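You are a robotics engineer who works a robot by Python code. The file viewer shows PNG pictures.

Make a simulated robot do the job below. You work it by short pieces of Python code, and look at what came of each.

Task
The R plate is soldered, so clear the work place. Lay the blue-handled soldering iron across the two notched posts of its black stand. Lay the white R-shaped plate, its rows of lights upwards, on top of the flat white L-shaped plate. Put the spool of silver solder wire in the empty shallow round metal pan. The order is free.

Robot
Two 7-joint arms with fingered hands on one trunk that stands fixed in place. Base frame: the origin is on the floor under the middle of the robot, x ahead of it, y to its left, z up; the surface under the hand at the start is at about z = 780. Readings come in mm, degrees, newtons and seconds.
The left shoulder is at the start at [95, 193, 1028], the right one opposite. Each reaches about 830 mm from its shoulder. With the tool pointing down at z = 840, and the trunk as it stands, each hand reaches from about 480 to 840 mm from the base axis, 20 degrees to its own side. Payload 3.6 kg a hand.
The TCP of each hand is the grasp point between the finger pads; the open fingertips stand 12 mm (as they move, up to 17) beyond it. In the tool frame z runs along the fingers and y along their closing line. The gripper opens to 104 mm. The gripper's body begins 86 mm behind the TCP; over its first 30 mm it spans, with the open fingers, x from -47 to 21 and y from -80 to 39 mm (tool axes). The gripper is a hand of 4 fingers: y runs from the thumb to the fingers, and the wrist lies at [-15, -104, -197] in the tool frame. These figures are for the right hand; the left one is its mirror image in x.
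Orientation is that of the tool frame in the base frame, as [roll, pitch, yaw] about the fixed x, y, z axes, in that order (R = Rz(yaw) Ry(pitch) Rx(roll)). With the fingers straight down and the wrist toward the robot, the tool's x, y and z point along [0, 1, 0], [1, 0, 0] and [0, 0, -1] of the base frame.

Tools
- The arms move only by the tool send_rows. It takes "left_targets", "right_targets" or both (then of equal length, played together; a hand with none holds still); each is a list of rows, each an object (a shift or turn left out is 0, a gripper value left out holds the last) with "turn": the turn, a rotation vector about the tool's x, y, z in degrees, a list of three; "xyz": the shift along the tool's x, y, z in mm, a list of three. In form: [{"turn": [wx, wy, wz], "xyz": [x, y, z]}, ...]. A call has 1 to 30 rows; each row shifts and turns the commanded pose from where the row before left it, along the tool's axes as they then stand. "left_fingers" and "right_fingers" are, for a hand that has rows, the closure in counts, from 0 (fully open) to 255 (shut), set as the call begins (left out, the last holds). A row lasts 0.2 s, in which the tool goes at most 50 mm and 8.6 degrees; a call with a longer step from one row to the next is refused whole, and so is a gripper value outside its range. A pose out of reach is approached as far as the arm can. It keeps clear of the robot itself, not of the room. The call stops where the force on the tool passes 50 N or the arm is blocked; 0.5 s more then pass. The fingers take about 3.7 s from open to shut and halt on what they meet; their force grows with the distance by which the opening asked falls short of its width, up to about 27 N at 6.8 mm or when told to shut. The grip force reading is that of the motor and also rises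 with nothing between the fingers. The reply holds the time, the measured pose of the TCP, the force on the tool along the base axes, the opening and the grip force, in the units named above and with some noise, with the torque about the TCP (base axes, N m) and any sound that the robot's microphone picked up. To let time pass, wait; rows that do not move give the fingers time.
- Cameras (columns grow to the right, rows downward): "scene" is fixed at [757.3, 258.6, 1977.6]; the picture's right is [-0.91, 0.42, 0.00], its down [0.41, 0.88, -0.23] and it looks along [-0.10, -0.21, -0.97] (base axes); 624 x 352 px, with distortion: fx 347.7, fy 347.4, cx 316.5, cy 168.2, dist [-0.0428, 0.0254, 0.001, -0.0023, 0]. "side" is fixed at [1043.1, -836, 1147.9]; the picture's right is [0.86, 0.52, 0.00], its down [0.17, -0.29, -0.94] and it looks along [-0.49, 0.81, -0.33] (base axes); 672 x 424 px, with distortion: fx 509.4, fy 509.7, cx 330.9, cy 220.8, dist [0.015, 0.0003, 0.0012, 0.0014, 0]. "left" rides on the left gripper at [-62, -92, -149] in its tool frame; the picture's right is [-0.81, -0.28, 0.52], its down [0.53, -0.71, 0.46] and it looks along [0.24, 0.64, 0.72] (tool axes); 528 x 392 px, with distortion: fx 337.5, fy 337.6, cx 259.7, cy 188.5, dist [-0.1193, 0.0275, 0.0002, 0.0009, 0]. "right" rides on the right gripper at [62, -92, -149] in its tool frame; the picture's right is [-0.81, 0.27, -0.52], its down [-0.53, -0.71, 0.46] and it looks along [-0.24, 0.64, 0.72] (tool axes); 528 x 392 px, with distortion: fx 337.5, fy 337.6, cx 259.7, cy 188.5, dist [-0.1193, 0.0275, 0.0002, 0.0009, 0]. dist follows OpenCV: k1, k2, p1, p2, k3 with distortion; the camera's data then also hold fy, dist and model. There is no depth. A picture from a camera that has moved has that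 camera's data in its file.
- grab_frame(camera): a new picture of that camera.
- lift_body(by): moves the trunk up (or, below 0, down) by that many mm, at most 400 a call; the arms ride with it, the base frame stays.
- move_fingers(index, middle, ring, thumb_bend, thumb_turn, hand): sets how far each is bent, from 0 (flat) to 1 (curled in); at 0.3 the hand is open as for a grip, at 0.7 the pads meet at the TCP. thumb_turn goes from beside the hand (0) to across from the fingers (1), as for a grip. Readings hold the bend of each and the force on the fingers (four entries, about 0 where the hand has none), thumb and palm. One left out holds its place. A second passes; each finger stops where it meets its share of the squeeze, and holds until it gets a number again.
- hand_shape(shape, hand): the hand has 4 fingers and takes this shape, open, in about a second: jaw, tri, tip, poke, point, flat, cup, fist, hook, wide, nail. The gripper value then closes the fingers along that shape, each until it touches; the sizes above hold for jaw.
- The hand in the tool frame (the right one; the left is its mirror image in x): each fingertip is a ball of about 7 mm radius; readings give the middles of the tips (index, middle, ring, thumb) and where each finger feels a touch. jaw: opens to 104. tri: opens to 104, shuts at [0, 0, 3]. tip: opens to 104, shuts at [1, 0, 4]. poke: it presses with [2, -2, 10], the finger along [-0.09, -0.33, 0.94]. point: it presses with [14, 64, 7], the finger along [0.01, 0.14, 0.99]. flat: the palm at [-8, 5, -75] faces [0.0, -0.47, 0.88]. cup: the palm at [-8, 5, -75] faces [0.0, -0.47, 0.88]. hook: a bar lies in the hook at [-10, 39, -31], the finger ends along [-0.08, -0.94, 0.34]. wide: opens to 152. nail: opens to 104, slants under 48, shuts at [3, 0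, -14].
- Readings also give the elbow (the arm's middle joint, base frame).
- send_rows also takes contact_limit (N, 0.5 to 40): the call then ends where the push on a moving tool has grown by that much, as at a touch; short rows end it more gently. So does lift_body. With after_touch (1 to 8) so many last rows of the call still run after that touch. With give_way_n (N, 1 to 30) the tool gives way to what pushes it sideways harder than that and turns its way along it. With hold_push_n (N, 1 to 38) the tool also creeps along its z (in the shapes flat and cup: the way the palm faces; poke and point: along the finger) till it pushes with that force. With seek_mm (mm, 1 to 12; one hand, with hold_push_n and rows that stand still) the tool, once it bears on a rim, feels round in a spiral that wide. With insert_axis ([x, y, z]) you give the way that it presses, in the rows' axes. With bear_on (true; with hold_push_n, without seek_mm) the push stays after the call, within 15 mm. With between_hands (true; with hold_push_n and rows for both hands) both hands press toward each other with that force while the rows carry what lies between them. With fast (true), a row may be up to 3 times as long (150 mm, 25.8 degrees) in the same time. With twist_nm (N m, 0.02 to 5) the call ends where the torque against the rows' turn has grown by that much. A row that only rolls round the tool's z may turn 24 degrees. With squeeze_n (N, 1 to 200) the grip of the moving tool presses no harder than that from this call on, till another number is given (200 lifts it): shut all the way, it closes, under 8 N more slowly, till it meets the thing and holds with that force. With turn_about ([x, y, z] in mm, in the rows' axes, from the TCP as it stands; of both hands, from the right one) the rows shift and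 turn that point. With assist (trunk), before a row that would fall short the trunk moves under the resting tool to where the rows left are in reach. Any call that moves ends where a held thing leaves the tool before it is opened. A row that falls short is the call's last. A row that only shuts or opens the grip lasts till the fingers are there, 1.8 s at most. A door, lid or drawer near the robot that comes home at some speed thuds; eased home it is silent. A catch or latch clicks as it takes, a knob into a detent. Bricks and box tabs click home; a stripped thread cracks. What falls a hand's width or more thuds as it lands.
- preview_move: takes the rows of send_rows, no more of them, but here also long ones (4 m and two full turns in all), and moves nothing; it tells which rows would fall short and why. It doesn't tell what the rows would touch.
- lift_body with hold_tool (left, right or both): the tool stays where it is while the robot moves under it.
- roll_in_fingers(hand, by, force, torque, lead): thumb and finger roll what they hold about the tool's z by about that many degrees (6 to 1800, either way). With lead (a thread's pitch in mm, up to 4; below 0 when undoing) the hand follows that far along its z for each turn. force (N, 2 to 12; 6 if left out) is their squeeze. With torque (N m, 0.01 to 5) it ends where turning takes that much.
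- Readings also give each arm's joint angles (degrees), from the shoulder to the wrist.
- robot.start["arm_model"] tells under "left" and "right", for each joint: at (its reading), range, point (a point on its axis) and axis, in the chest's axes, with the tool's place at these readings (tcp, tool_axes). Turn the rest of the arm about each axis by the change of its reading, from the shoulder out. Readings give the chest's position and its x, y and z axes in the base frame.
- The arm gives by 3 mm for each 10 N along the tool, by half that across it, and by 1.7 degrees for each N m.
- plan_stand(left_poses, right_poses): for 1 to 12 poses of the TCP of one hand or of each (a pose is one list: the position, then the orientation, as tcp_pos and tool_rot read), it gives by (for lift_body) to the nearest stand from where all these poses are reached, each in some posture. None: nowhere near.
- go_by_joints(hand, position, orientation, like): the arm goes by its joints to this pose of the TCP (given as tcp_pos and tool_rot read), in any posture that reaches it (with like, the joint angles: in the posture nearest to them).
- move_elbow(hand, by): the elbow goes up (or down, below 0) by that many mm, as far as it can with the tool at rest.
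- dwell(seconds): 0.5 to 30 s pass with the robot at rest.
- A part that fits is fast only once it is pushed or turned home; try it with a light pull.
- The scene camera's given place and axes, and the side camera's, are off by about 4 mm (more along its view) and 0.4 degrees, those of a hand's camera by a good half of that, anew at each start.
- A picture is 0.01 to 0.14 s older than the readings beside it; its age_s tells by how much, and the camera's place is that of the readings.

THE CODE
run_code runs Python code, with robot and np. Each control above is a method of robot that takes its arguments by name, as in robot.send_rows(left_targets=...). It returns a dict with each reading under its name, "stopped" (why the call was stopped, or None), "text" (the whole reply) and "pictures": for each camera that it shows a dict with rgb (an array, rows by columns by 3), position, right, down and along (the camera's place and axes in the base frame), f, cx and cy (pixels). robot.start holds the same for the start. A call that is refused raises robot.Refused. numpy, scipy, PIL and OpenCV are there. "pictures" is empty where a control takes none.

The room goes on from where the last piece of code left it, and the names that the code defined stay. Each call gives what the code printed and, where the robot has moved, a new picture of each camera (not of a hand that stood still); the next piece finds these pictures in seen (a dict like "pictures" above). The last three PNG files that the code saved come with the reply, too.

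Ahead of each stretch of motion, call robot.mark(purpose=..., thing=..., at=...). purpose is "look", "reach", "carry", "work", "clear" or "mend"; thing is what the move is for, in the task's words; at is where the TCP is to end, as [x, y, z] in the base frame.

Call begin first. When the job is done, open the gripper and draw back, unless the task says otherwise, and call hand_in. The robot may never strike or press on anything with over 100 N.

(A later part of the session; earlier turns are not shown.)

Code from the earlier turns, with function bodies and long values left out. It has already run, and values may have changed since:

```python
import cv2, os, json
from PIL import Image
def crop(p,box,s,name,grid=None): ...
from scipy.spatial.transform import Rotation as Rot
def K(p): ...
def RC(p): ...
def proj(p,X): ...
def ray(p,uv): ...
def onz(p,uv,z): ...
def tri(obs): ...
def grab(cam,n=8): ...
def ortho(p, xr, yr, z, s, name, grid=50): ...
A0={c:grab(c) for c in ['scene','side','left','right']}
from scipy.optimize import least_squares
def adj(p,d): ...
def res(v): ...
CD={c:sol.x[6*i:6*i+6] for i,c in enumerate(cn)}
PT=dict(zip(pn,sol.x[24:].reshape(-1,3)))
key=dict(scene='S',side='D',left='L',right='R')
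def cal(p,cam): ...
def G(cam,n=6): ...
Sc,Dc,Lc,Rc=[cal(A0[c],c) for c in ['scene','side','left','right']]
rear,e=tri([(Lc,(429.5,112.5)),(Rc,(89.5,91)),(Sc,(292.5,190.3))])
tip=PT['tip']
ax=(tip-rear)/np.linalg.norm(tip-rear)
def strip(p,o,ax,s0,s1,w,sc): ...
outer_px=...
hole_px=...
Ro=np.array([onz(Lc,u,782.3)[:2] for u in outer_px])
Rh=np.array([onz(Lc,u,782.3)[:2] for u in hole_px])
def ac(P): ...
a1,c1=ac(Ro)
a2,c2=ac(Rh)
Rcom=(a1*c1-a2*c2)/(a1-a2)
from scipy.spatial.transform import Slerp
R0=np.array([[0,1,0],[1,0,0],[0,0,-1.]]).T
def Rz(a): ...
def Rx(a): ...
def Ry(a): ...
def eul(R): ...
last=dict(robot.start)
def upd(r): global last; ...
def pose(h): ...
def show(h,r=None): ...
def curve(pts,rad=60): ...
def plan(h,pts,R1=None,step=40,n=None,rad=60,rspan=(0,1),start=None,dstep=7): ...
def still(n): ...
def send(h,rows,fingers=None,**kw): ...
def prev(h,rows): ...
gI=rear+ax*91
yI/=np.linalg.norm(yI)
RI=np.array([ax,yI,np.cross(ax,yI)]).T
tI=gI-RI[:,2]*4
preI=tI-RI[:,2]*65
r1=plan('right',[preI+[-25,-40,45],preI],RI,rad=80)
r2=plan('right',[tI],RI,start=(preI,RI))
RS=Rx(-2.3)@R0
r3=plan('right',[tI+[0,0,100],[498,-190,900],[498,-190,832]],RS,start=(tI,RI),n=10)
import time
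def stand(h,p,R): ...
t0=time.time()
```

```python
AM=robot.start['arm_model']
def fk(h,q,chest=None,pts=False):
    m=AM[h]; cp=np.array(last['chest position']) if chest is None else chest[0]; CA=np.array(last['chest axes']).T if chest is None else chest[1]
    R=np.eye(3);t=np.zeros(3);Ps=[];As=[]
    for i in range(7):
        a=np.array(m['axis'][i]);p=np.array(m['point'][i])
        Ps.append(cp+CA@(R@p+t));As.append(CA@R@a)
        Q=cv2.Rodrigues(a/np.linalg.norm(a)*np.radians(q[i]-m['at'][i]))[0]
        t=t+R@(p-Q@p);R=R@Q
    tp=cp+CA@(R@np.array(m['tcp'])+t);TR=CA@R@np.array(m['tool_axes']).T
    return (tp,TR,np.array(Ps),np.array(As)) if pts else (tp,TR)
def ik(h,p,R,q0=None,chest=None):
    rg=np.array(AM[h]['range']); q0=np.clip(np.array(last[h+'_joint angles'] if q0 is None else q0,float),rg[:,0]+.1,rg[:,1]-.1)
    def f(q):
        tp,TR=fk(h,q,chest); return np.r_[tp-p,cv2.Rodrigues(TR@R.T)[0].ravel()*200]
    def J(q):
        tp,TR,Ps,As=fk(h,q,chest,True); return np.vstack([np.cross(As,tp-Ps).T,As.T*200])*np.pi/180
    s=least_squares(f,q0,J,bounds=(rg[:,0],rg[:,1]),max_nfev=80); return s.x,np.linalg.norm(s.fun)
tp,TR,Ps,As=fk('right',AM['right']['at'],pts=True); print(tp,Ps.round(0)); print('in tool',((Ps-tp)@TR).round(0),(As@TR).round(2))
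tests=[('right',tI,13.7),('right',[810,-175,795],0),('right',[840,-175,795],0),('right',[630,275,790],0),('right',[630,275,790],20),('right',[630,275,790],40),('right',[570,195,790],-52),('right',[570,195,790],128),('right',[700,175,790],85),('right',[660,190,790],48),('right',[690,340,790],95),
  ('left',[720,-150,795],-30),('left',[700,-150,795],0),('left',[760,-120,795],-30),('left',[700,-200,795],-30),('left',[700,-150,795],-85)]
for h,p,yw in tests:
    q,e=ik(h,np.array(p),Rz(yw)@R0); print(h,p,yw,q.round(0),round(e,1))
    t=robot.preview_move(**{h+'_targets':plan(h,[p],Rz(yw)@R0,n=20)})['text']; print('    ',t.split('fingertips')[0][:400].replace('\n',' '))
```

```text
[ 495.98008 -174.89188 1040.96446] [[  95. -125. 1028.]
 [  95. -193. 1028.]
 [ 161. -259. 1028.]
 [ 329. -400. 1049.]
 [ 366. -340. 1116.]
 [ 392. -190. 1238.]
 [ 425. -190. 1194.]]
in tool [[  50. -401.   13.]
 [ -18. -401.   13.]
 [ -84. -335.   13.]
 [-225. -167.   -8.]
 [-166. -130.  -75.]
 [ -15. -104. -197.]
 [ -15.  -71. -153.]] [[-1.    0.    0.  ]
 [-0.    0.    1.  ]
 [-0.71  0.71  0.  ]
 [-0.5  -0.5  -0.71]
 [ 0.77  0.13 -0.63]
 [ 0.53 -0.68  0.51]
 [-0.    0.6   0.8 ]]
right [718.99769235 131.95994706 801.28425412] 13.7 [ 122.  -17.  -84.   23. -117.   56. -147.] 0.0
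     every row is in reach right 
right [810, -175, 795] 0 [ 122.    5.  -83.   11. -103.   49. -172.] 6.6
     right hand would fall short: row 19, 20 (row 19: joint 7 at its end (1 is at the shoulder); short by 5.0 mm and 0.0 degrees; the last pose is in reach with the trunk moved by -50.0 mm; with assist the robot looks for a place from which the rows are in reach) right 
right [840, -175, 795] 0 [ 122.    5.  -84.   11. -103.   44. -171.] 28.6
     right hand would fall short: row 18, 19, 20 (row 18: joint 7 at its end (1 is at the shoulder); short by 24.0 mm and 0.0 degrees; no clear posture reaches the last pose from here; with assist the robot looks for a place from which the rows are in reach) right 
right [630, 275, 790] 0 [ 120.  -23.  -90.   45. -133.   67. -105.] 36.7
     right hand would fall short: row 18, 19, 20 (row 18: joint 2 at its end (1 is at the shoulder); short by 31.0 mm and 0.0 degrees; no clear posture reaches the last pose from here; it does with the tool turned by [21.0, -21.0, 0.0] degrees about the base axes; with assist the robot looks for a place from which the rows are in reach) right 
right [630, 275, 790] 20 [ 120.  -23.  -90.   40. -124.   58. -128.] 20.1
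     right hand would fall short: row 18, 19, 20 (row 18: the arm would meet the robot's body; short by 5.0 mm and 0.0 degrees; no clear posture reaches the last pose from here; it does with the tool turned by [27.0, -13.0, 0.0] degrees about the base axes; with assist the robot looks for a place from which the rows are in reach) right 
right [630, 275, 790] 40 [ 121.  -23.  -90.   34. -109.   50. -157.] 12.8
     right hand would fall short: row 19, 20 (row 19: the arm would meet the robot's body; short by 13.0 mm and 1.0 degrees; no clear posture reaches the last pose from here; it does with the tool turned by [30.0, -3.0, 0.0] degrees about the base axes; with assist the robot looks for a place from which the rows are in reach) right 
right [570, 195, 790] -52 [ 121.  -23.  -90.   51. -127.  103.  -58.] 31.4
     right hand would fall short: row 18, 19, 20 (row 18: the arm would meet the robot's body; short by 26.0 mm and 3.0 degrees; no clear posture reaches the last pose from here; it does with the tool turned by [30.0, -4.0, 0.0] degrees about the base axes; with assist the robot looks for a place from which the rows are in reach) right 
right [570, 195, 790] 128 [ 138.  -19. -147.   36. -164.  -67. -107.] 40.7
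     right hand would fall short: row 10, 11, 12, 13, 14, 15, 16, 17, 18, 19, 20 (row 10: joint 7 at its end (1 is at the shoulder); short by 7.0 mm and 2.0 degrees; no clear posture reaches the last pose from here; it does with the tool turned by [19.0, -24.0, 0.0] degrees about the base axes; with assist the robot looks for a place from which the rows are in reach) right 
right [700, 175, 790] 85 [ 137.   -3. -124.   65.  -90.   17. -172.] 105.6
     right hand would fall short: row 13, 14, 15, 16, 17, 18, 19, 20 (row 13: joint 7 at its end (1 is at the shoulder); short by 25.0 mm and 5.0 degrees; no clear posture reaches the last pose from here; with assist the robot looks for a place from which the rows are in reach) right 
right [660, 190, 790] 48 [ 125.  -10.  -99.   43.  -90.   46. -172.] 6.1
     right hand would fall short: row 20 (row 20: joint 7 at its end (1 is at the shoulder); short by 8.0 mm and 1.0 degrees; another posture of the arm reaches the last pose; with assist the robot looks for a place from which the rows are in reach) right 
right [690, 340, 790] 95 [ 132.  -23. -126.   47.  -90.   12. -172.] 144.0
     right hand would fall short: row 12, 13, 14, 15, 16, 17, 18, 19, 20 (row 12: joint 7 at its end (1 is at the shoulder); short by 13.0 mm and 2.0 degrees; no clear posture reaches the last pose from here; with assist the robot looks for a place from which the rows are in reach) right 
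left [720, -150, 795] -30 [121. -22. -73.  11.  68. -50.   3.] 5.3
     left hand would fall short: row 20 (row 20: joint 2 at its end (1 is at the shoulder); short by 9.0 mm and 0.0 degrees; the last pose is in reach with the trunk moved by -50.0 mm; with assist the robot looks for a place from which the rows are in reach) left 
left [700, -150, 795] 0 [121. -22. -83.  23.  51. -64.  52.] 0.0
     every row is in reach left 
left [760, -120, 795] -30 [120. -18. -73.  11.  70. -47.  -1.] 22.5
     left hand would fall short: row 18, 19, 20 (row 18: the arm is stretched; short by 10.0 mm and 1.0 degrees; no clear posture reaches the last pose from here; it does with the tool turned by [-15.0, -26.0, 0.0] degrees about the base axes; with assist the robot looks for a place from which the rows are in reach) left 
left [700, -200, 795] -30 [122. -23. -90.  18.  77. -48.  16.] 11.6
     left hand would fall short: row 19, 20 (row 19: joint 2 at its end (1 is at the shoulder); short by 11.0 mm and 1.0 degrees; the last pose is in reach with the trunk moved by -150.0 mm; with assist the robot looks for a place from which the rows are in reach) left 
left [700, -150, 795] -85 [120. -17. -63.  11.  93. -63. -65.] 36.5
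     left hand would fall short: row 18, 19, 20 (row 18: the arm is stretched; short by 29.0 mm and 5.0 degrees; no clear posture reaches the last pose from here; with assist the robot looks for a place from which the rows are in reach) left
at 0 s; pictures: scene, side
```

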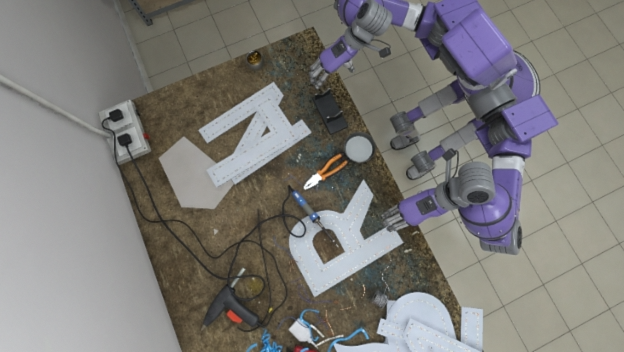

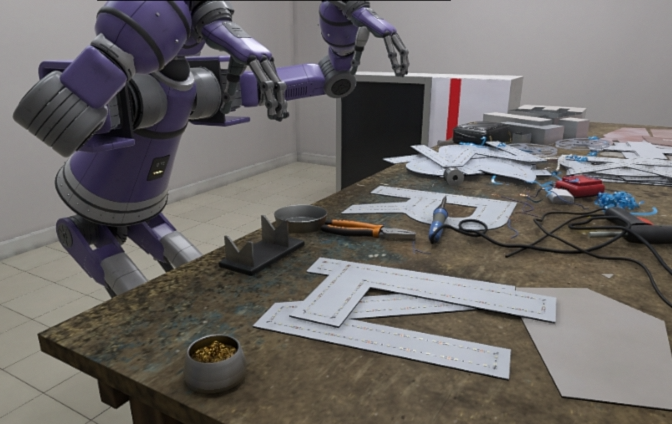

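```python
robot.mark(purpose='reach',thing='blue-handled soldering iron',at=tI.round(0).tolist())
r=send('right',r1,fingers=125)
Rw=G('right')
def overlay(p,pts,col=(255,0,0),sc=1,im=None,close=False,line=True):
    im=cv2.resize(p['rgb'],None,fx=sc,fy=sc,interpolation=cv2.INTER_CUBIC) if im is None else im
    uv=((proj(p,pts)+.5)*sc-.5).round().astype(int)
    if line: cv2.polylines(im,[uv.reshape(-1,1,2)],close,col,1,cv2.LINE_AA)
    else:
        for u in uv: cv2.circle(im,tuple(map(int,u)),3,col,-1)
    return im
def tips(h):
    p,R=pose(h); return p+np.array(last[h+'_fingertips'])@R.T
im=overlay(Rw,[rear+ax*s for s in (0,60,91,104,133,244)],sc=2.5,line=False)
im=overlay(Rw,tips('right'),(0,255,0),2.5,im,line=False)
im=overlay(Rw,tips('right')+RI[:,2]*65,(255,255,0),2.5,im,line=False)
Image.fromarray(im).save('a.png')
```

```text
t 3.0 stopped None
   tcp_pos [720.8, 127.9, 867.8]
   tool_rot [179.9, -3.6, 103.7]
   ft_force [0.1, 0.3, 0.0]
   ft_torque [-0.01, -0.02, -0.03]
   opening 52.2
   grip_force 0.0
   bend [0.5, 0.5, 0.49, 0.5, 1.0]
   finger forces [0.1, 0.0, 0.1, 0.0, 0.0, 0.1]
   fingertips [[5.4, 33.6, 3.2], [-10.9, 32.7, 3.8], [-27.2, 34.4, -1.0], [0.1, -34.7, 3.0]]
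   joint angles [128.1, -13.4, -82.2, 28.4, -111.5, 60.9, -147.4]
   elbow [388.7, -91.6, 1040.9]
   | right joints allow a turn about the tool's z of: [10.0, -10.0]
   | chest position: [78.4, -0.8, 1041.3]
at 3 s; pictures: scene, right, side, a.png
```

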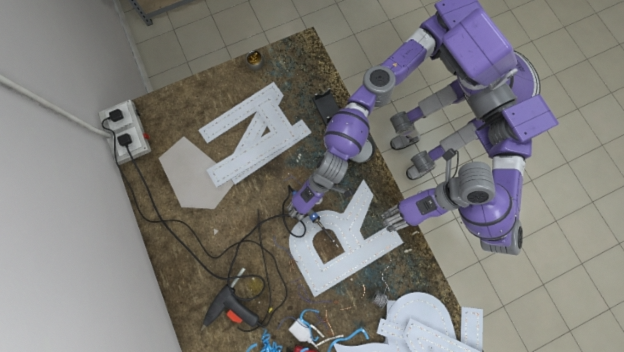

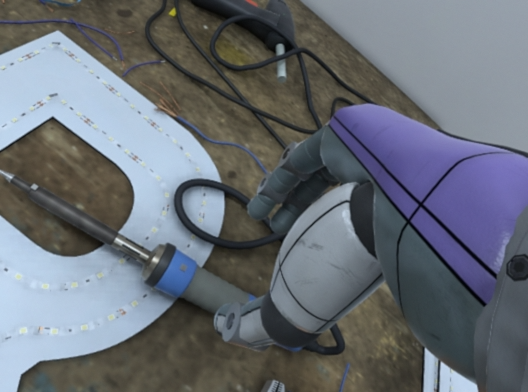

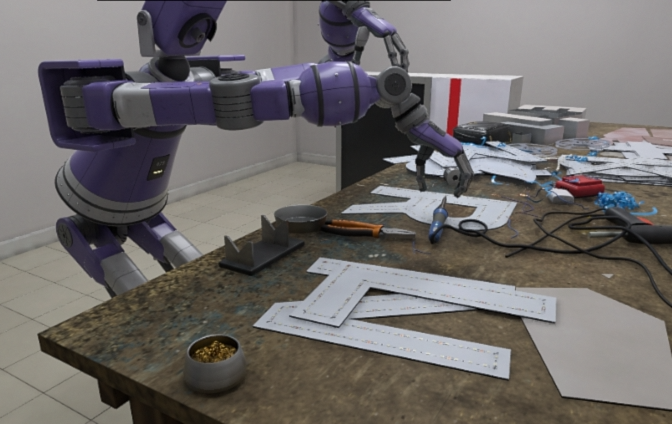

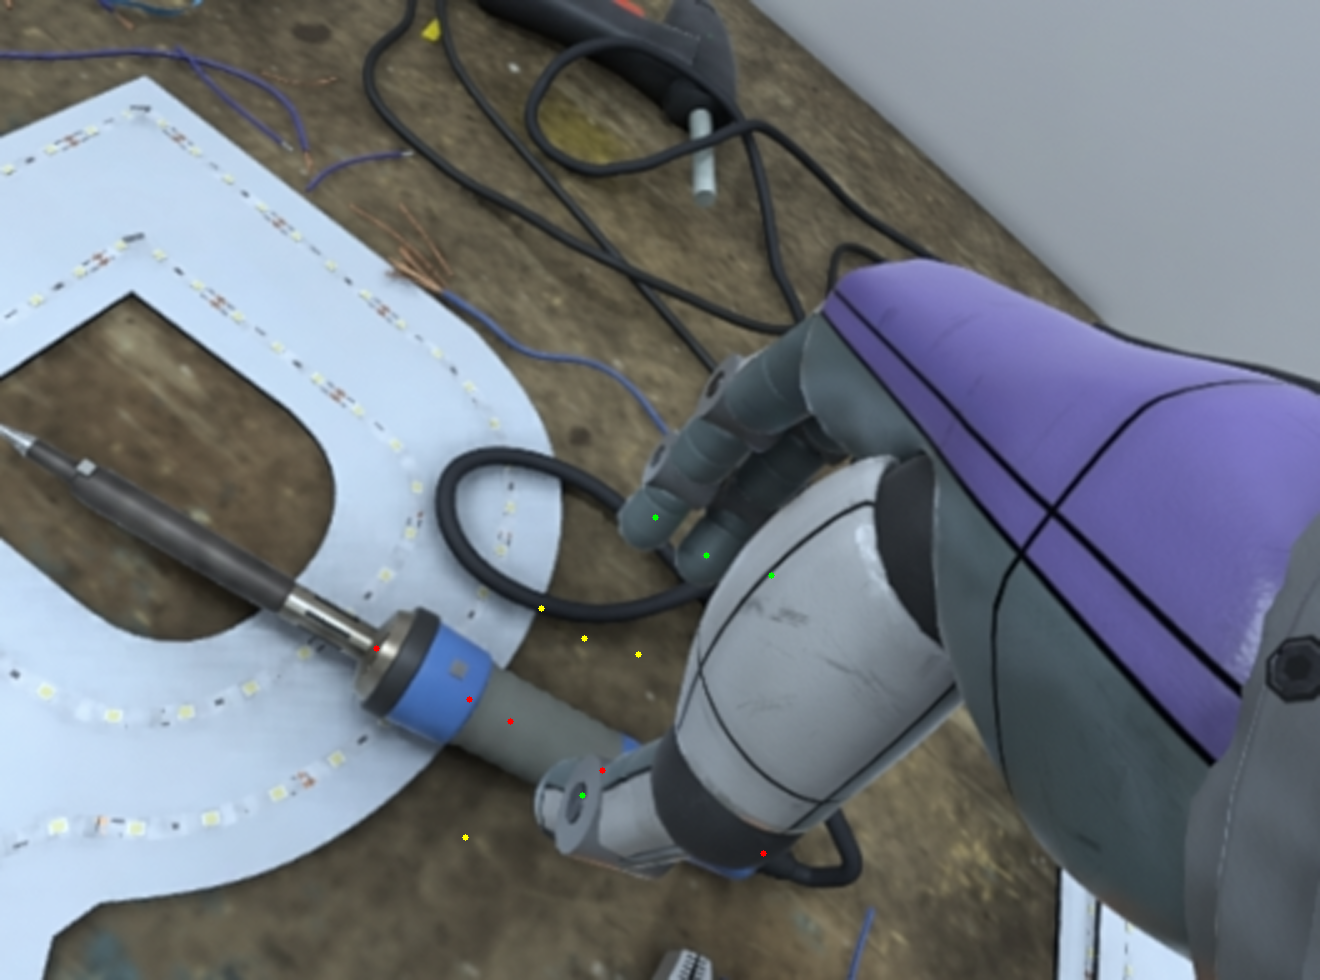

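```python
Rw_pre=Rw
tI=gI+[0,0,0.5]
r=send('right',plan('right',[tI],RI,step=18),fingers=150)
if r['stopped'] is None and np.linalg.norm(r['right_ft_force'])<4:
    r=send('right',still(1),fingers=255,squeeze_n=18)
```

```text
t 4.6 stopped None
   tcp_pos [717.3, 130.8, 796.8]
   tool_rot [-179.8, -3.8, 103.6]
   ft_force [-0.1, 0.2, 0.1]
   ft_torque [0.04, 0.01, -0.01]
   opening 42.6
   grip_force 0.1
   bend [0.54, 0.54, 0.53, 0.54, 1.0]
   finger forces [0.1, 0.0, 0.1, 0.1, 0.1, 0.1]
   fingertips [[6.2, 28.0, 4.0], [-11.3, 28.2, 2.9], [-26.8, 28.8, 0.8], [0.4, -28.4, 2.8]]
   joint angles [121.3, -13.3, -85.5, 28.9, -114.3, 55.0, -144.7]
   elbow [390.3, -90.9, 1005.2]
   | right joints allow a turn about the tool's z of: [10.0, -10.0]
   | chest position: [78.6, -0.8, 1041.2]
t 6.5 stopped None
   tcp_pos [717.3, 130.8, 796.7]
   tool_rot [-179.8, -3.8, 103.6]
   ft_force [-0.4, 0.6, 0.1]
   ft_torque [-0.03, -0.03, -0.01]
   opening 16.5
   grip_force 18.2
   bend [0.62, 0.64, 0.65, 0.65, 1.0]
   finger forces [10.0, 4.5, 2.2, 0.0, 16.4, 0.0]
   fingertips [[6.4, 17.2, 4.1], [-10.7, 15.8, 2.7], [-27.9, 14.9, 0.6], [0.6, -14.8, 2.9]]
   joint angles [121.3, -13.3, -85.5, 28.9, -114.3, 55.0, -144.7]
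   elbow [390.3, -90.9, 1005.2]
   | left_mean force: [0.0, 0.0, 0.47]
   | right_mean force: [-0.12, -0.04, -0.06]
   | right_touch: [[5.6, 12.3, 3.1], [-11.5, 10.9, 2.1], [-27.7, 8.7, 0.6], [0.1, -9.7, 0.9]]
   | right joints allow a turn about the tool's z of: [10.0, -10.0]
   | chest position: [78.7, -0.8, 1041.2]
at 7 s; pictures: scene, right, side
```

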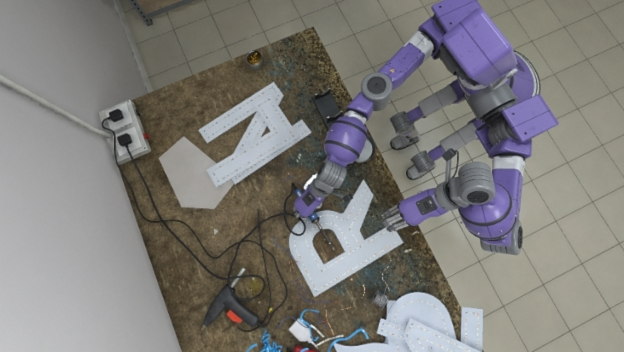

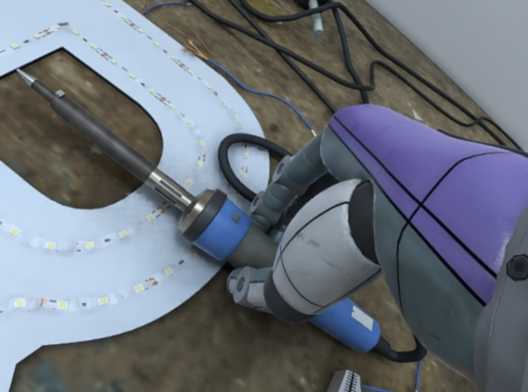

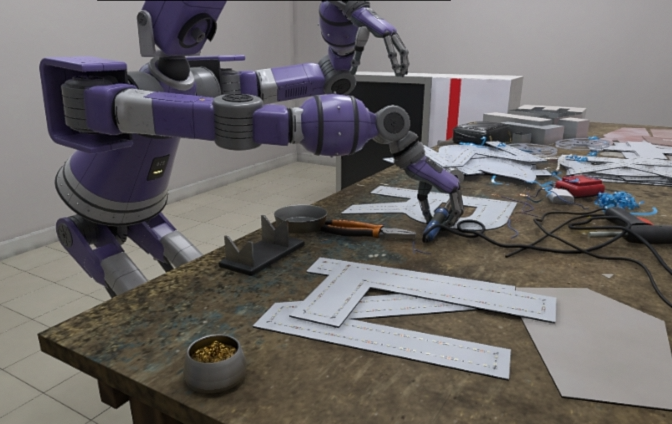

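```python
robot.mark(purpose='carry',thing='blue-handled soldering iron',at=[498,-190,828])
p,R=pose('right')
r=send('right',plan('right',[p+[0,0,60],[650,35,895]],Rz(10)@Rx(1)@R0,step=25,rspan=(.25,1)))
crop(G('side'),(200,130,672,340),3,'a.png',20)
ortho(G('scene'),(400,1250),(-400,450),780,1.2,'b.png');
```

```text
t 8.7 stopped None
   tcp_pos [651.1, 36.9, 895.4]
   tool_rot [-179.9, -1.4, 100.4]
   ft_force [0.4, -0.6, -1.3]
   ft_torque [0.01, 0.0, 0.04]
   opening 16.3
   grip_force 18.0
   bend [0.63, 0.64, 0.64, 0.64, 1.0]
   finger forces [9.5, 4.7, 3.4, 0.1, 16.8, 0.0]
   fingertips [[5.4, 16.2, 4.5], [-10.7, 15.8, 2.7], [-27.0, 14.8, -0.4], [-0.3, -15.4, 3.3]]
   joint angles [131.4, 15.3, -85.8, 79.3, -115.8, 73.8, -123.0]
   elbow [398.2, -249.2, 1057.3]
   | right_touch: [[6.4, 11.8, 3.0], [-11.5, 11.8, 1.9], [-26.8, 9.3, 0.2], [-0.1, -9.4, 1.9]]
   | right joints allow a turn about the tool's z of: [70.0, -30.0]
   | chest position: [78.7, -0.8, 1041.2]
at 9 s; pictures: scene, right, side, a.png, b.png
```

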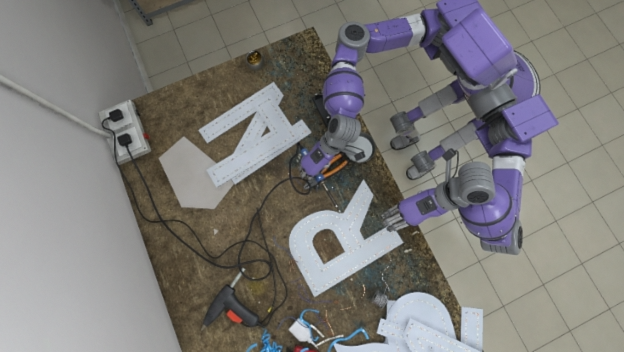

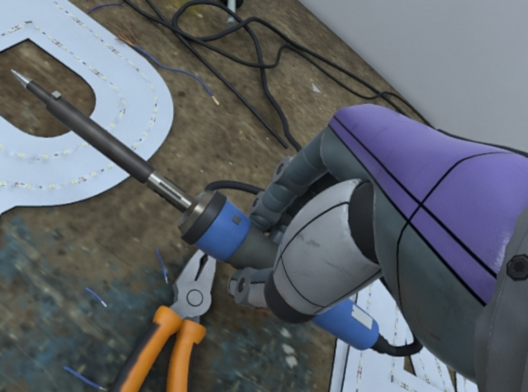

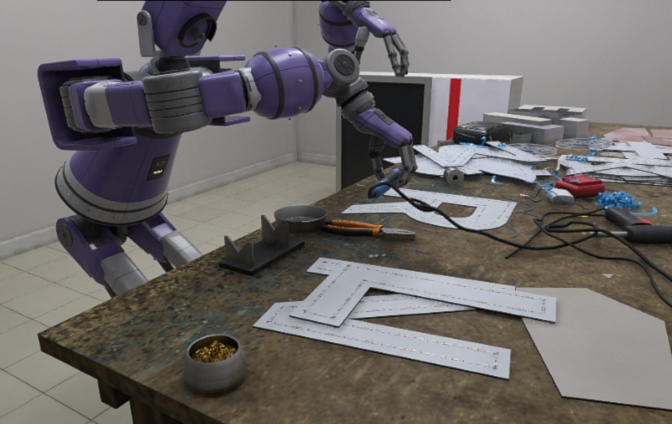

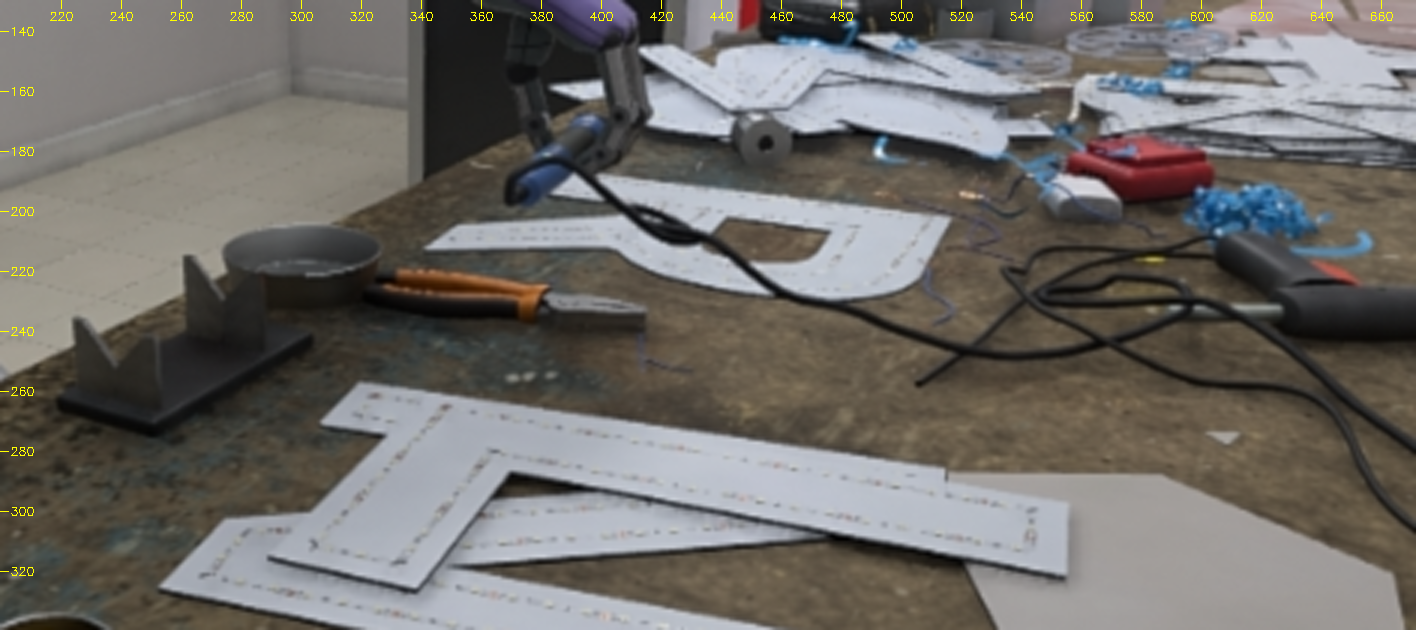

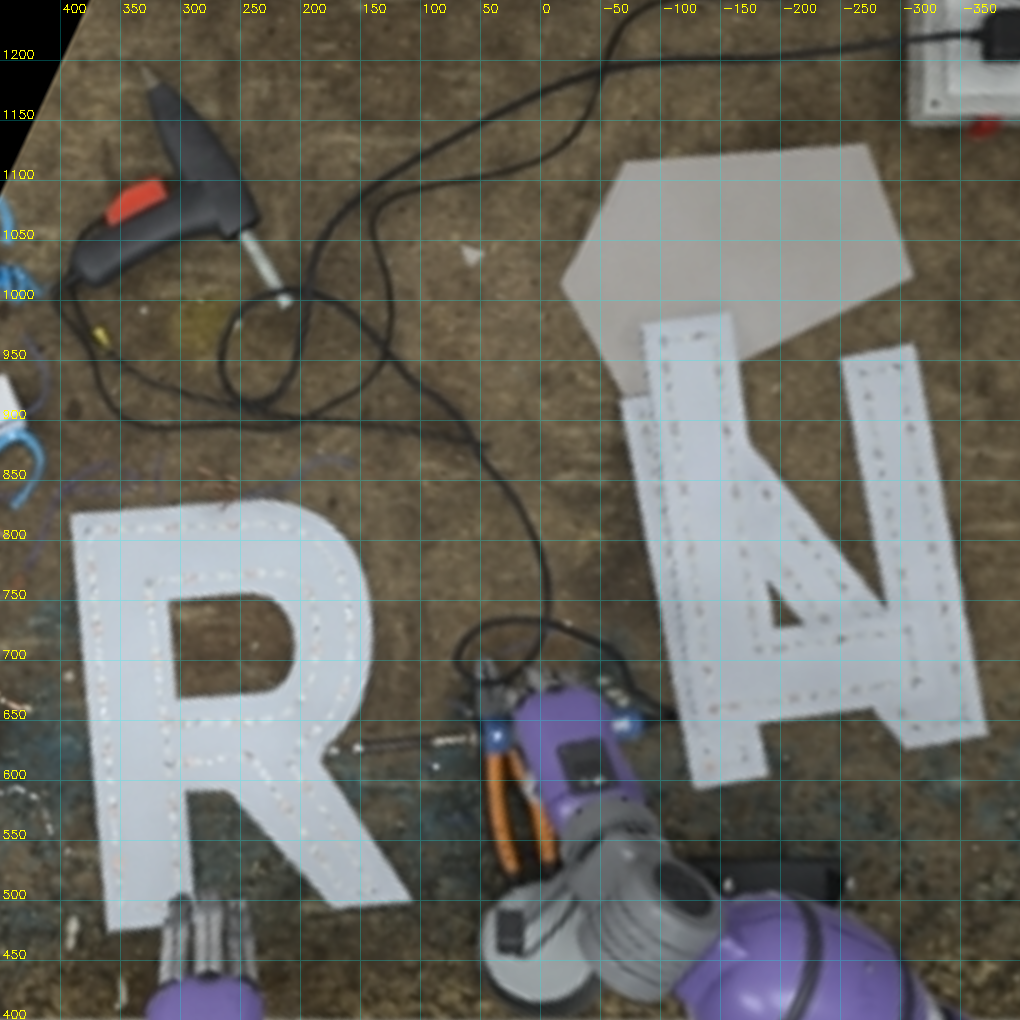

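```python
Rw=G('right');Lw=G('left');Sw=G('scene');Dw=G('side')
p,R=pose('right')
crop(Rw,(0,40,440,380),3,'a.png',20)
crop(Lw,(300,20,528,260),5,'b.png',10)
crop(Dw,(350,150,430,215),12,'c.png',10)
```

```text
at 9 s; pictures: a.png, b.png, c.png
```

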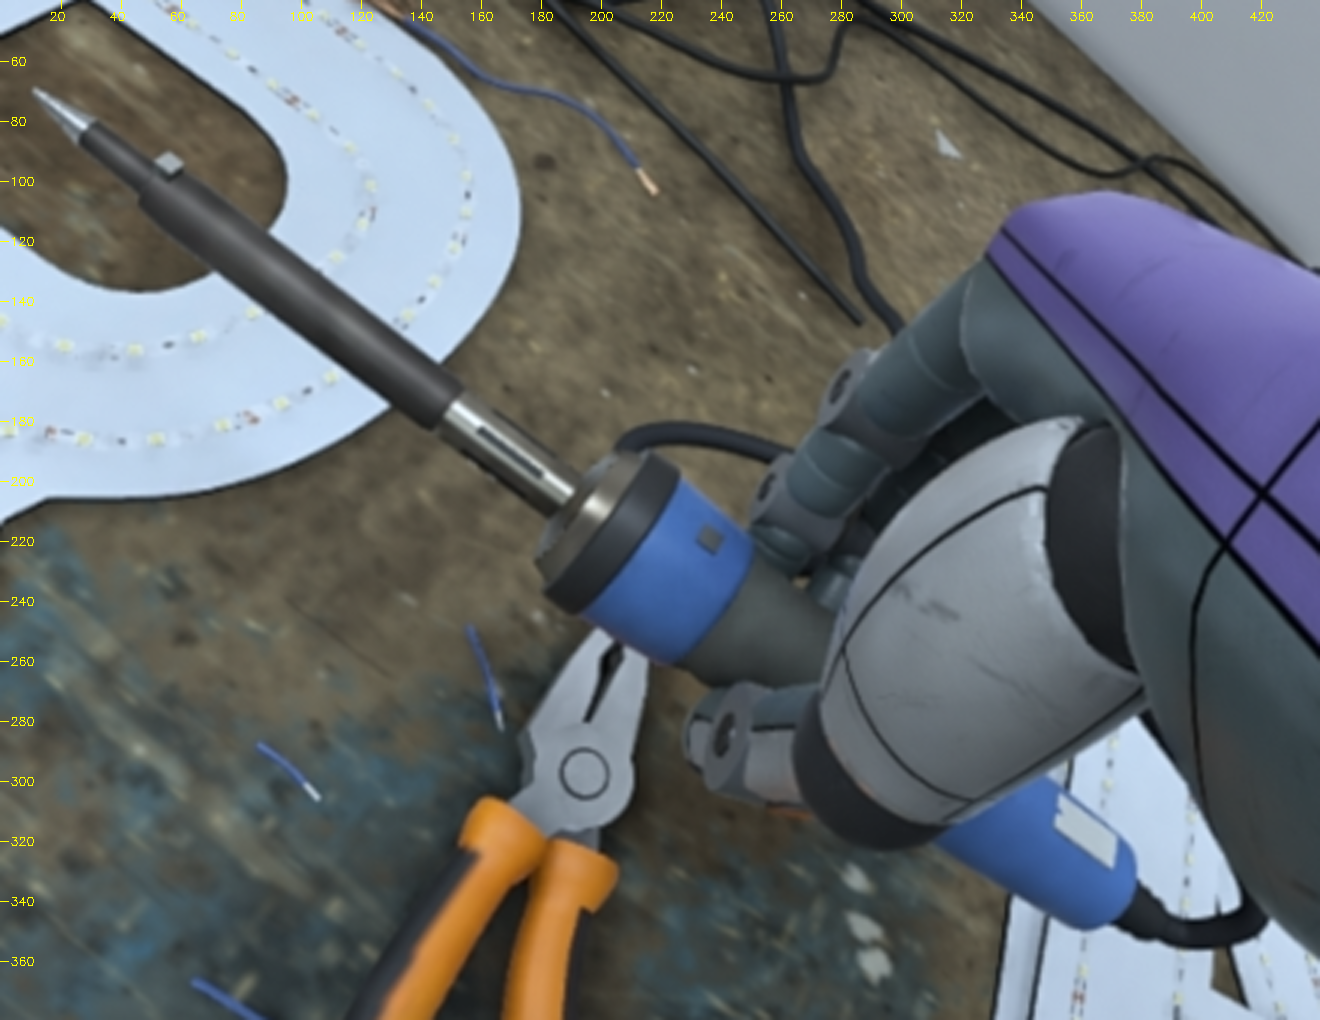

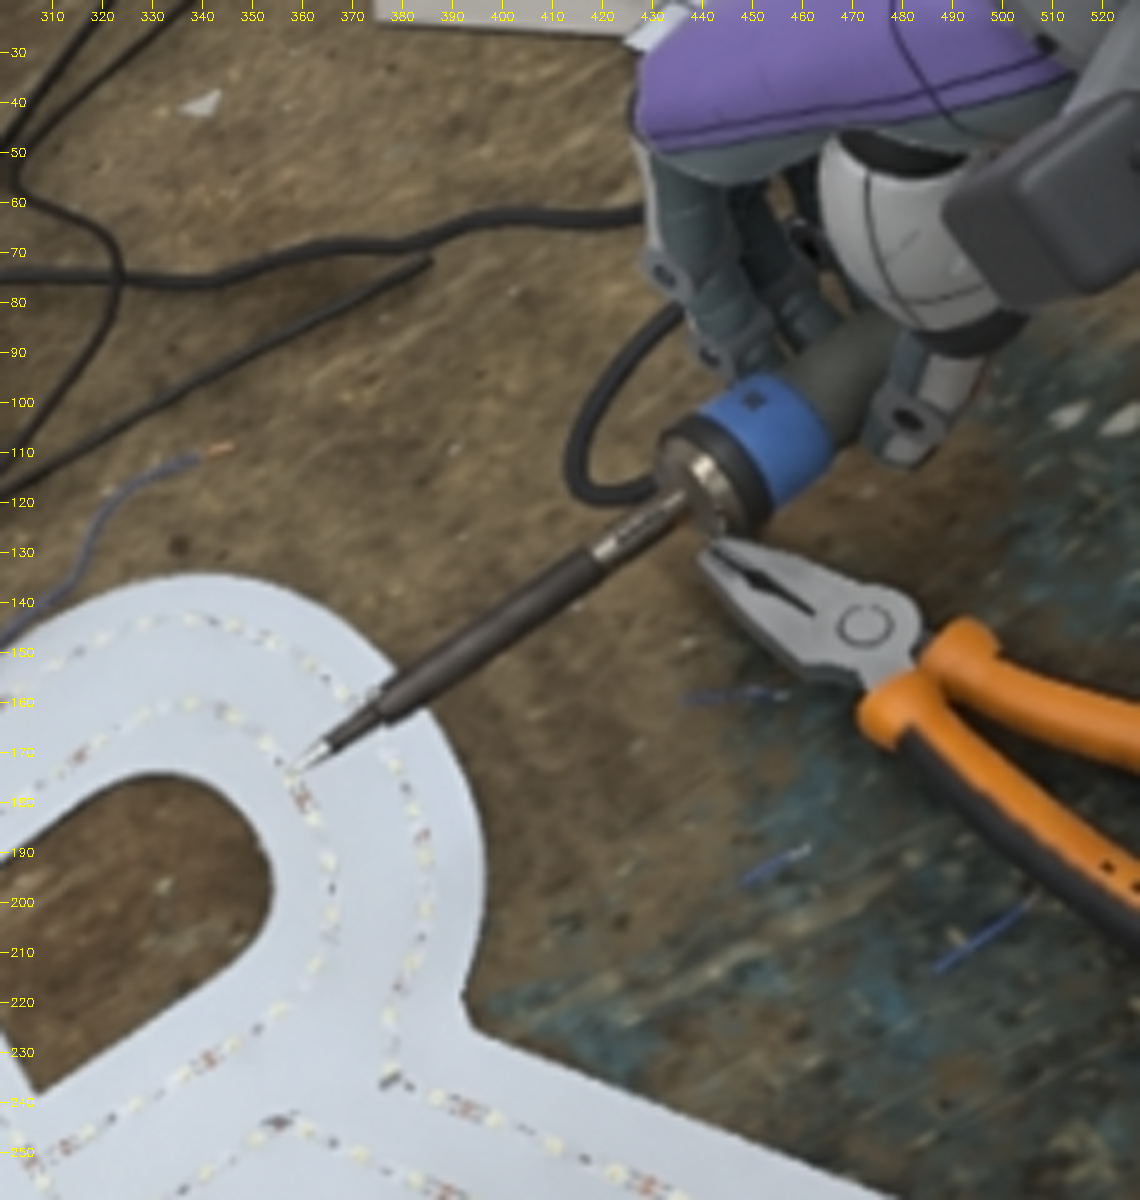

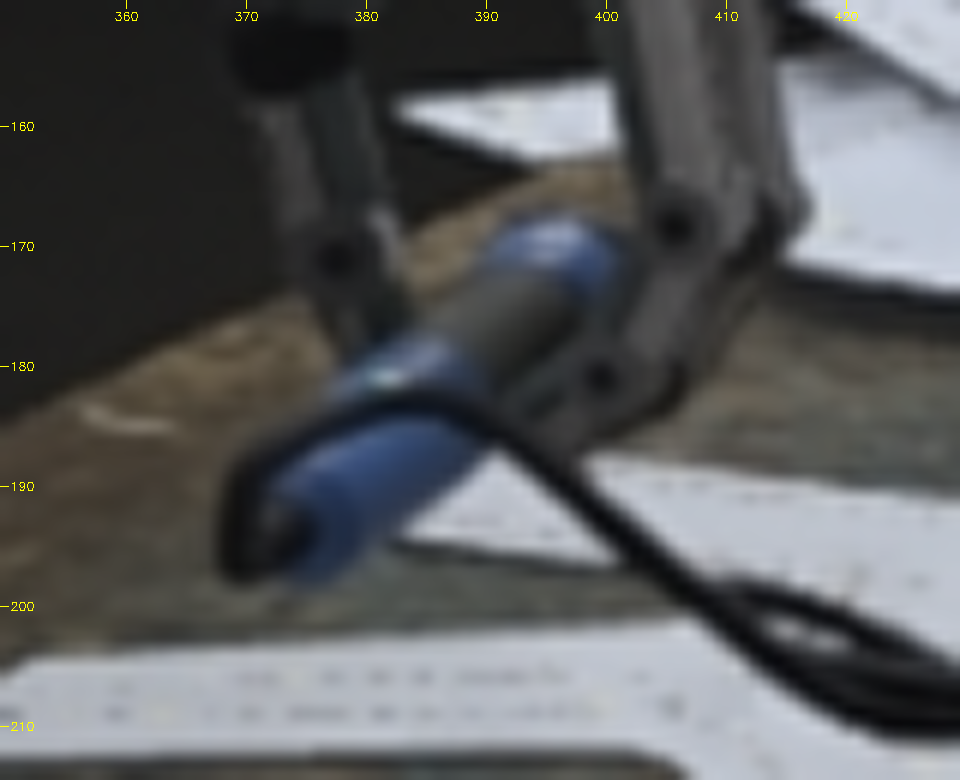

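```python
tp,e=tri([(Rw,(11,69)),(Lw,(360.3,173.3))]);print(tp,e)
st,e=tri([(Rw,(148,174.5)),(Lw,(418.5,131.5))]);print(st,e)
re,e=tri([(Rw,(371,337)),(Dw,(374,194))]);print(re,e)
p,R=pose('right')
tpT,stT,reT=[R.T@(x-p) for x in (tp,st,re)]
print(tpT,stT,reT,np.linalg.norm(tp-re))
axT=(tpT-reT)/np.linalg.norm(tpT-reT); print(axT,np.degrees(axT[1:]))
print('shoulder s',(stT-reT)@axT, stT-(reT+axT*((stT-reT)@axT)))
v2=PT['p2v'].copy();v2[0]=498.8;v2[2]+=17.4
v1=PT['p1v'].copy();v1[0]=498.8;v1[2]+=6.2
axW=(v1-v2)/np.linalg.norm(v1-v2)
Q=Rot.align_vectors([axW],[R0@axT])[0].as_matrix()
RS=Q@R0; tS=v2-RS@(reT+axT*45)
print(eul(RS),tS)
rows=plan('right',[[530,-130,905],tS+[0,0,65],tS+[0,0,32]],RS,step=35,rspan=(0,.8))
prev('right',rows)
```

```text
[633.9 186.1 907. ] [array([-0.6,  0.8]), array([-0.3, -0.3])]
[641.7 106.6 903.1] [array([ 0.3, -0.4]), array([0.1, 0.1])]
[659.7 -51.8 889.9] [array([-0., -1.]), array([-0.3,  0.1])]
[150.09247312  10.00216224  -7.95275189] [70.41896837  3.32616819 -5.98711107] [-88.9031248   -7.54751201   3.3420747 ] 239.90510623994646
[ 0.99620888  0.07315257 -0.04708039] [ 4.19133333 -2.6975078 ]
shoulder s 159.95274382205065 [-0.02425109 -0.82727354 -1.7985478 ]
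[-179.67198679    4.76691485   94.21327618] [ 499.81687561 -191.27122763  825.37682496]
every row is in reach
right fingertips at the last pose, as now bent (base frame): [[515.0, -186.0, 852.0], [516.0, -203.0, 855.0], [516.0, -218.0, 859.0], [484.0, -194.0, 854.0]]
at 9 s; pictures: scene, side
```

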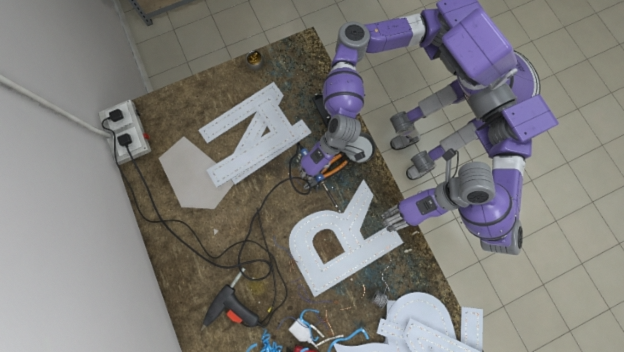

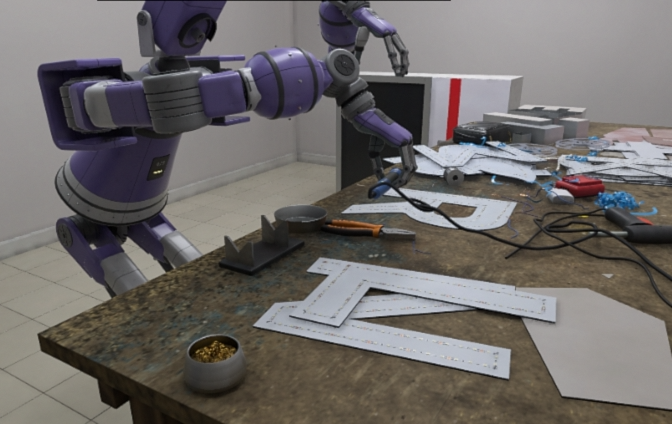

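```python
tS=tS+[0,1.5,0]
rows=plan('right',[[530,-130,905],tS+[0,0,65],tS+[0,0,30]],RS,step=35,rspan=(0,.8))
r=send('right',rows)
Rw=G('right');Dw=G('side')
p,R=pose('right')
pp=[PT[k] for k in ['p1f','p1n','p1v','p2f','p2n','p2v']]
im=overlay(Rw,pp,sc=2.5,line=False); im=overlay(Rw,[p+R@x for x in (tpT,stT,reT)],(0,255,0),2.5,im,line=False)
Image.fromarray(im).save('a.png')
im=overlay(Dw,pp,sc=8,line=False); im=overlay(Dw,[p+R@x for x in (tpT,stT,reT)],(0,255,0),8,im,line=False)
Image.fromarray(im[160*8:285*8,185*8:345*8]).save('b.png')
```

```text
t 11.4 stopped None
   tcp_pos [500.3, -190.0, 855.8]
   tool_rot [-179.9, 5.2, 94.0]
   ft_force [0.1, 0.1, -1.0]
   ft_torque [0.0, -0.02, 0.02]
   opening 16.3
   grip_force 18.1
   bend [0.63, 0.64, 0.64, 0.64, 1.0]
   finger forces [9.1, 4.4, 3.5, 0.0, 16.2, 0.1]
   fingertips [[5.4, 16.2, 4.5], [-10.7, 15.8, 2.7], [-28.1, 15.2, -0.1], [-0.6, -15.9, 2.7]]
   joint angles [128.4, 61.7, -86.8, 131.0, -121.6, 82.0, -114.8]
   elbow [268.0, -455.4, 1037.7]
   | right_touch: [[6.3, 11.8, 2.5], [-10.3, 11.0, 1.7], [-27.7, 10.7, 0.7], [-0.5, -10.8, 2.4]]
   | right joints allow a turn about the tool's z of: [310.0, -40.0]
   | chest position: [78.7, -0.8, 1041.2]
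at 11 s; pictures: scene, right, side, a.png, b.png
```

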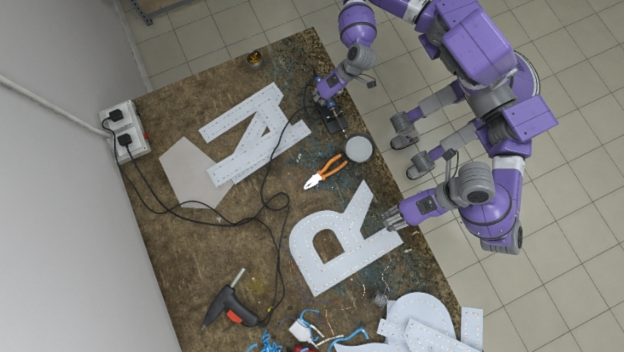

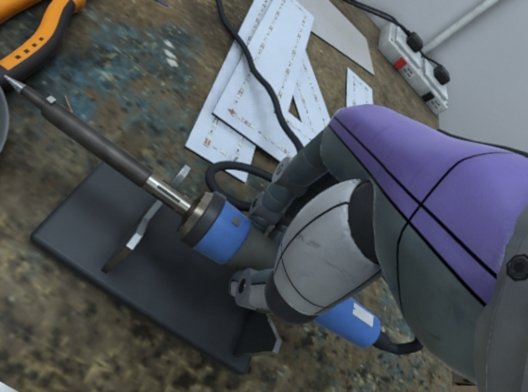

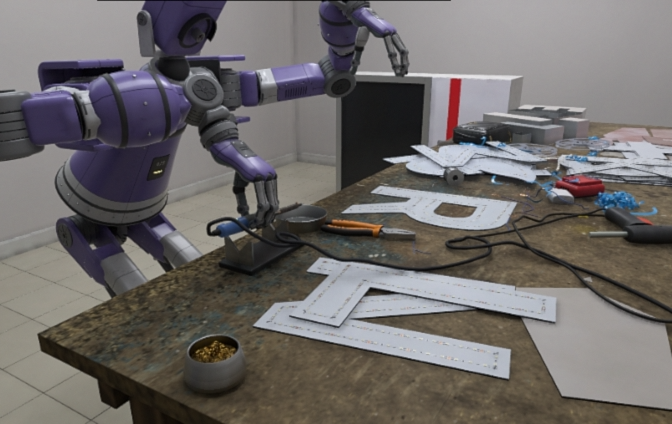

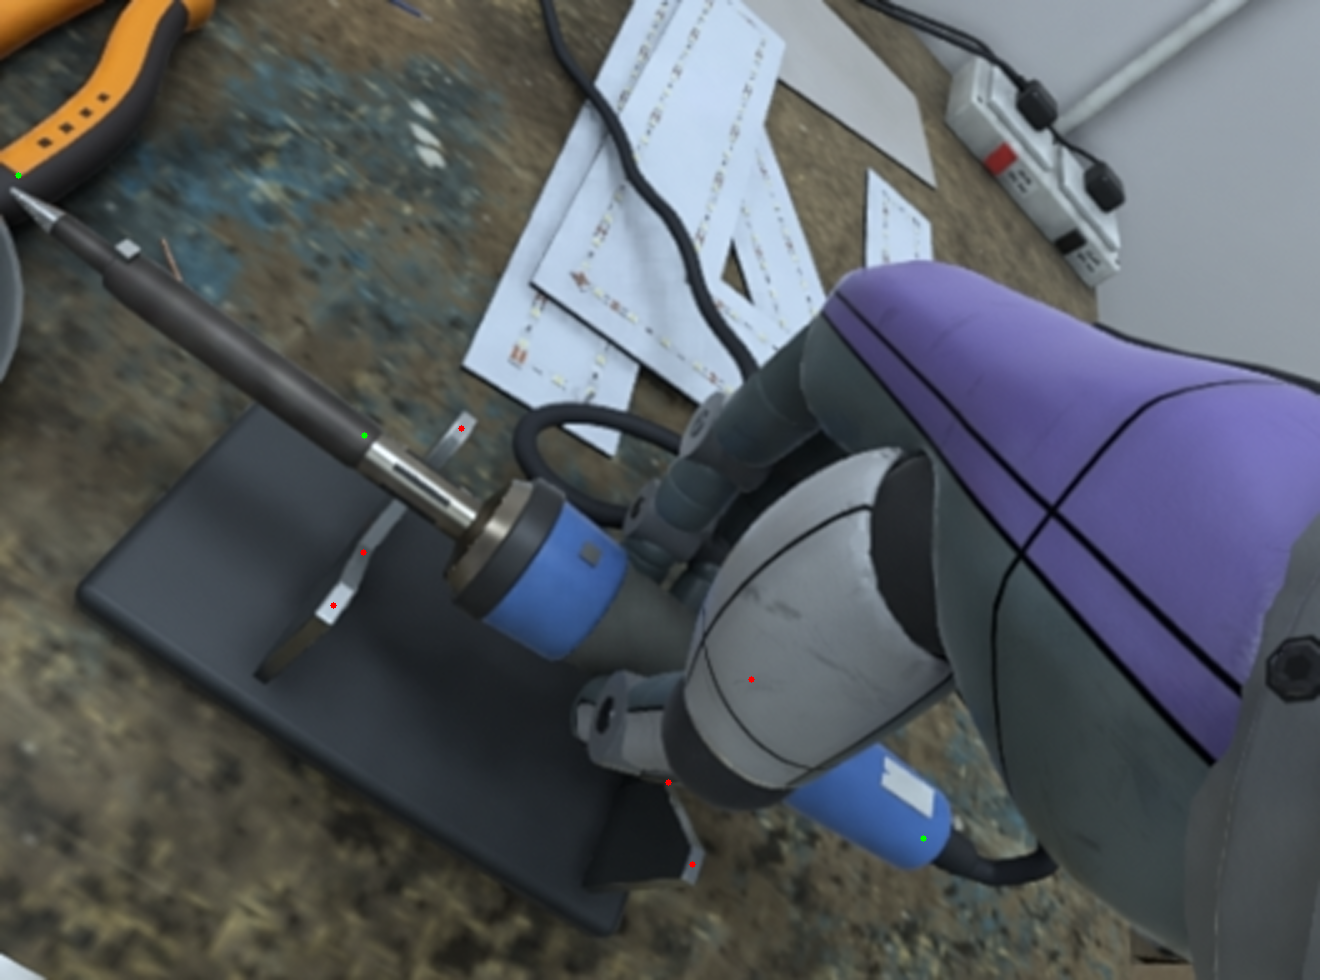

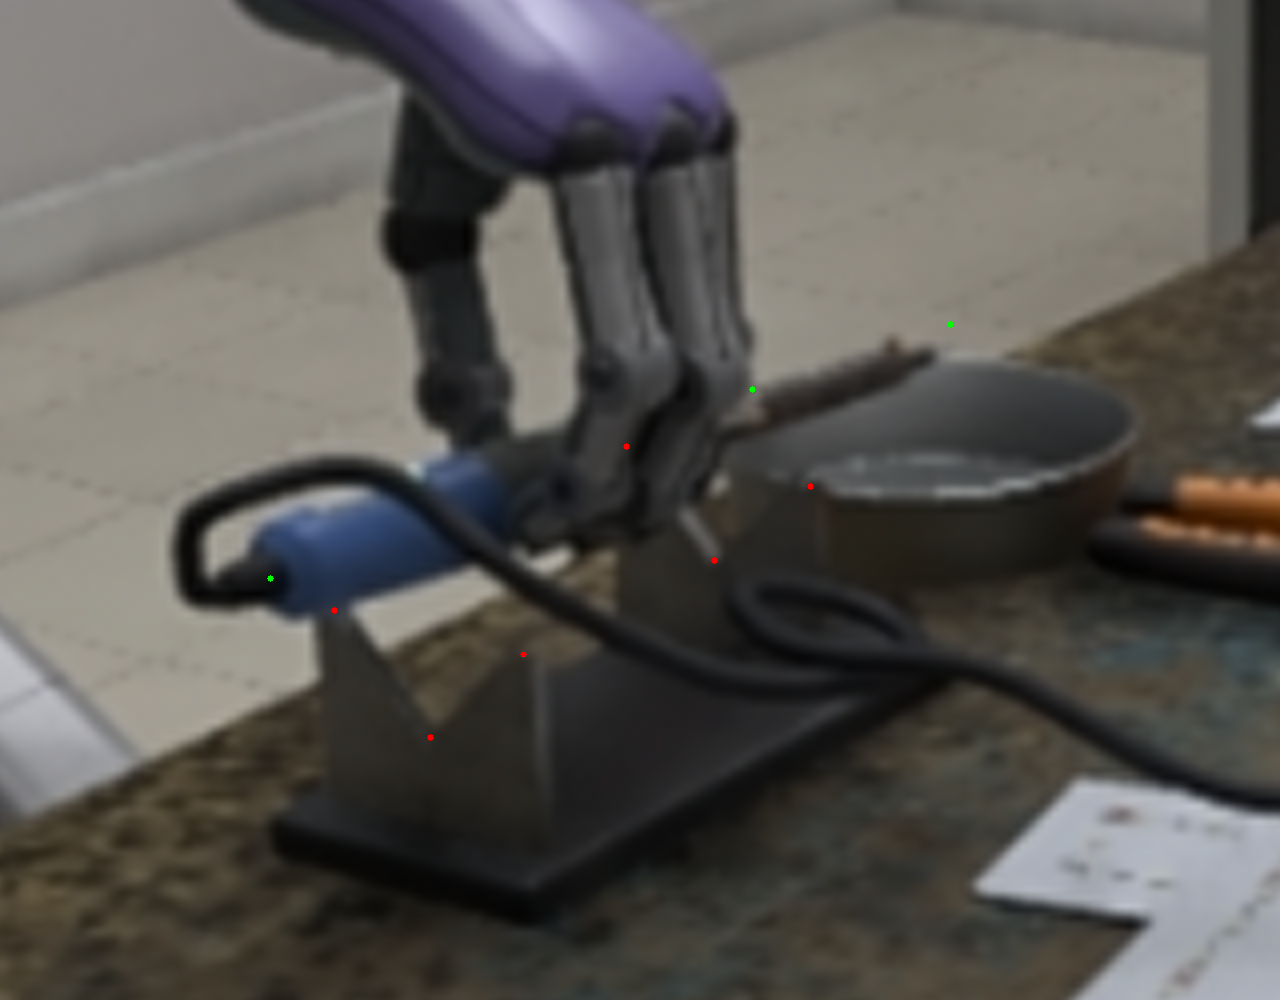

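```python
RS2=Rx(2.0)@RS
r=send('right',plan('right',[tS+[0,0,-5]],RS2,n=9,rspan=(0,.5)),contact_limit=2.5)
Rw=G('right');Dw=G('side')
crop(Rw,(0,0,528,392),2.5,'a.png');crop(Dw,(185,170,345,285),8,'b.png')
```

```text
t 13.6 stopped stopped in row 9 (right hand): the force on the tool changed by as much as was asked; the commanded pose now lies on the row's line, as far along as the tool got
   tcp_pos [498.5, -191.7, 826.0]
   tool_rot [-179.9, 2.5, 94.2]
   ft_force [-0.1, -0.1, -0.4]
   ft_torque [0.0, -0.01, 0.03]
   opening 16.0
   grip_force 18.0
   bend [0.64, 0.64, 0.65, 0.64, 1.0]
   finger forces [9.2, 4.0, 3.2, 0.1, 15.8, 0.1]
   fingertips [[5.6, 15.3, 4.2], [-11.1, 15.2, 3.0], [-28.1, 15.2, -0.1], [0.1, -15.8, 3.4]]
   joint angles [123.8, 63.9, -87.9, 131.3, -125.6, 76.6, -113.7]
   elbow [260.4, -458.7, 1019.5]
   | right_touch: [[6.5, 11.0, 2.6], [-10.5, 9.5, 0.8], [-26.7, 10.0, 0.2], [-1.2, -10.9, 1.8]]
   | right joints allow a turn about the tool's z of: [310.0, -40.0]
   | chest position: [78.7, -0.8, 1041.2]
   | stopped in row 9 (right hand): the force on the tool changed by as much as was asked; the commanded pose now lies on the row's line, as far along as the tool got
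at 14 s; pictures: scene, right, side, a.png, b.png
```

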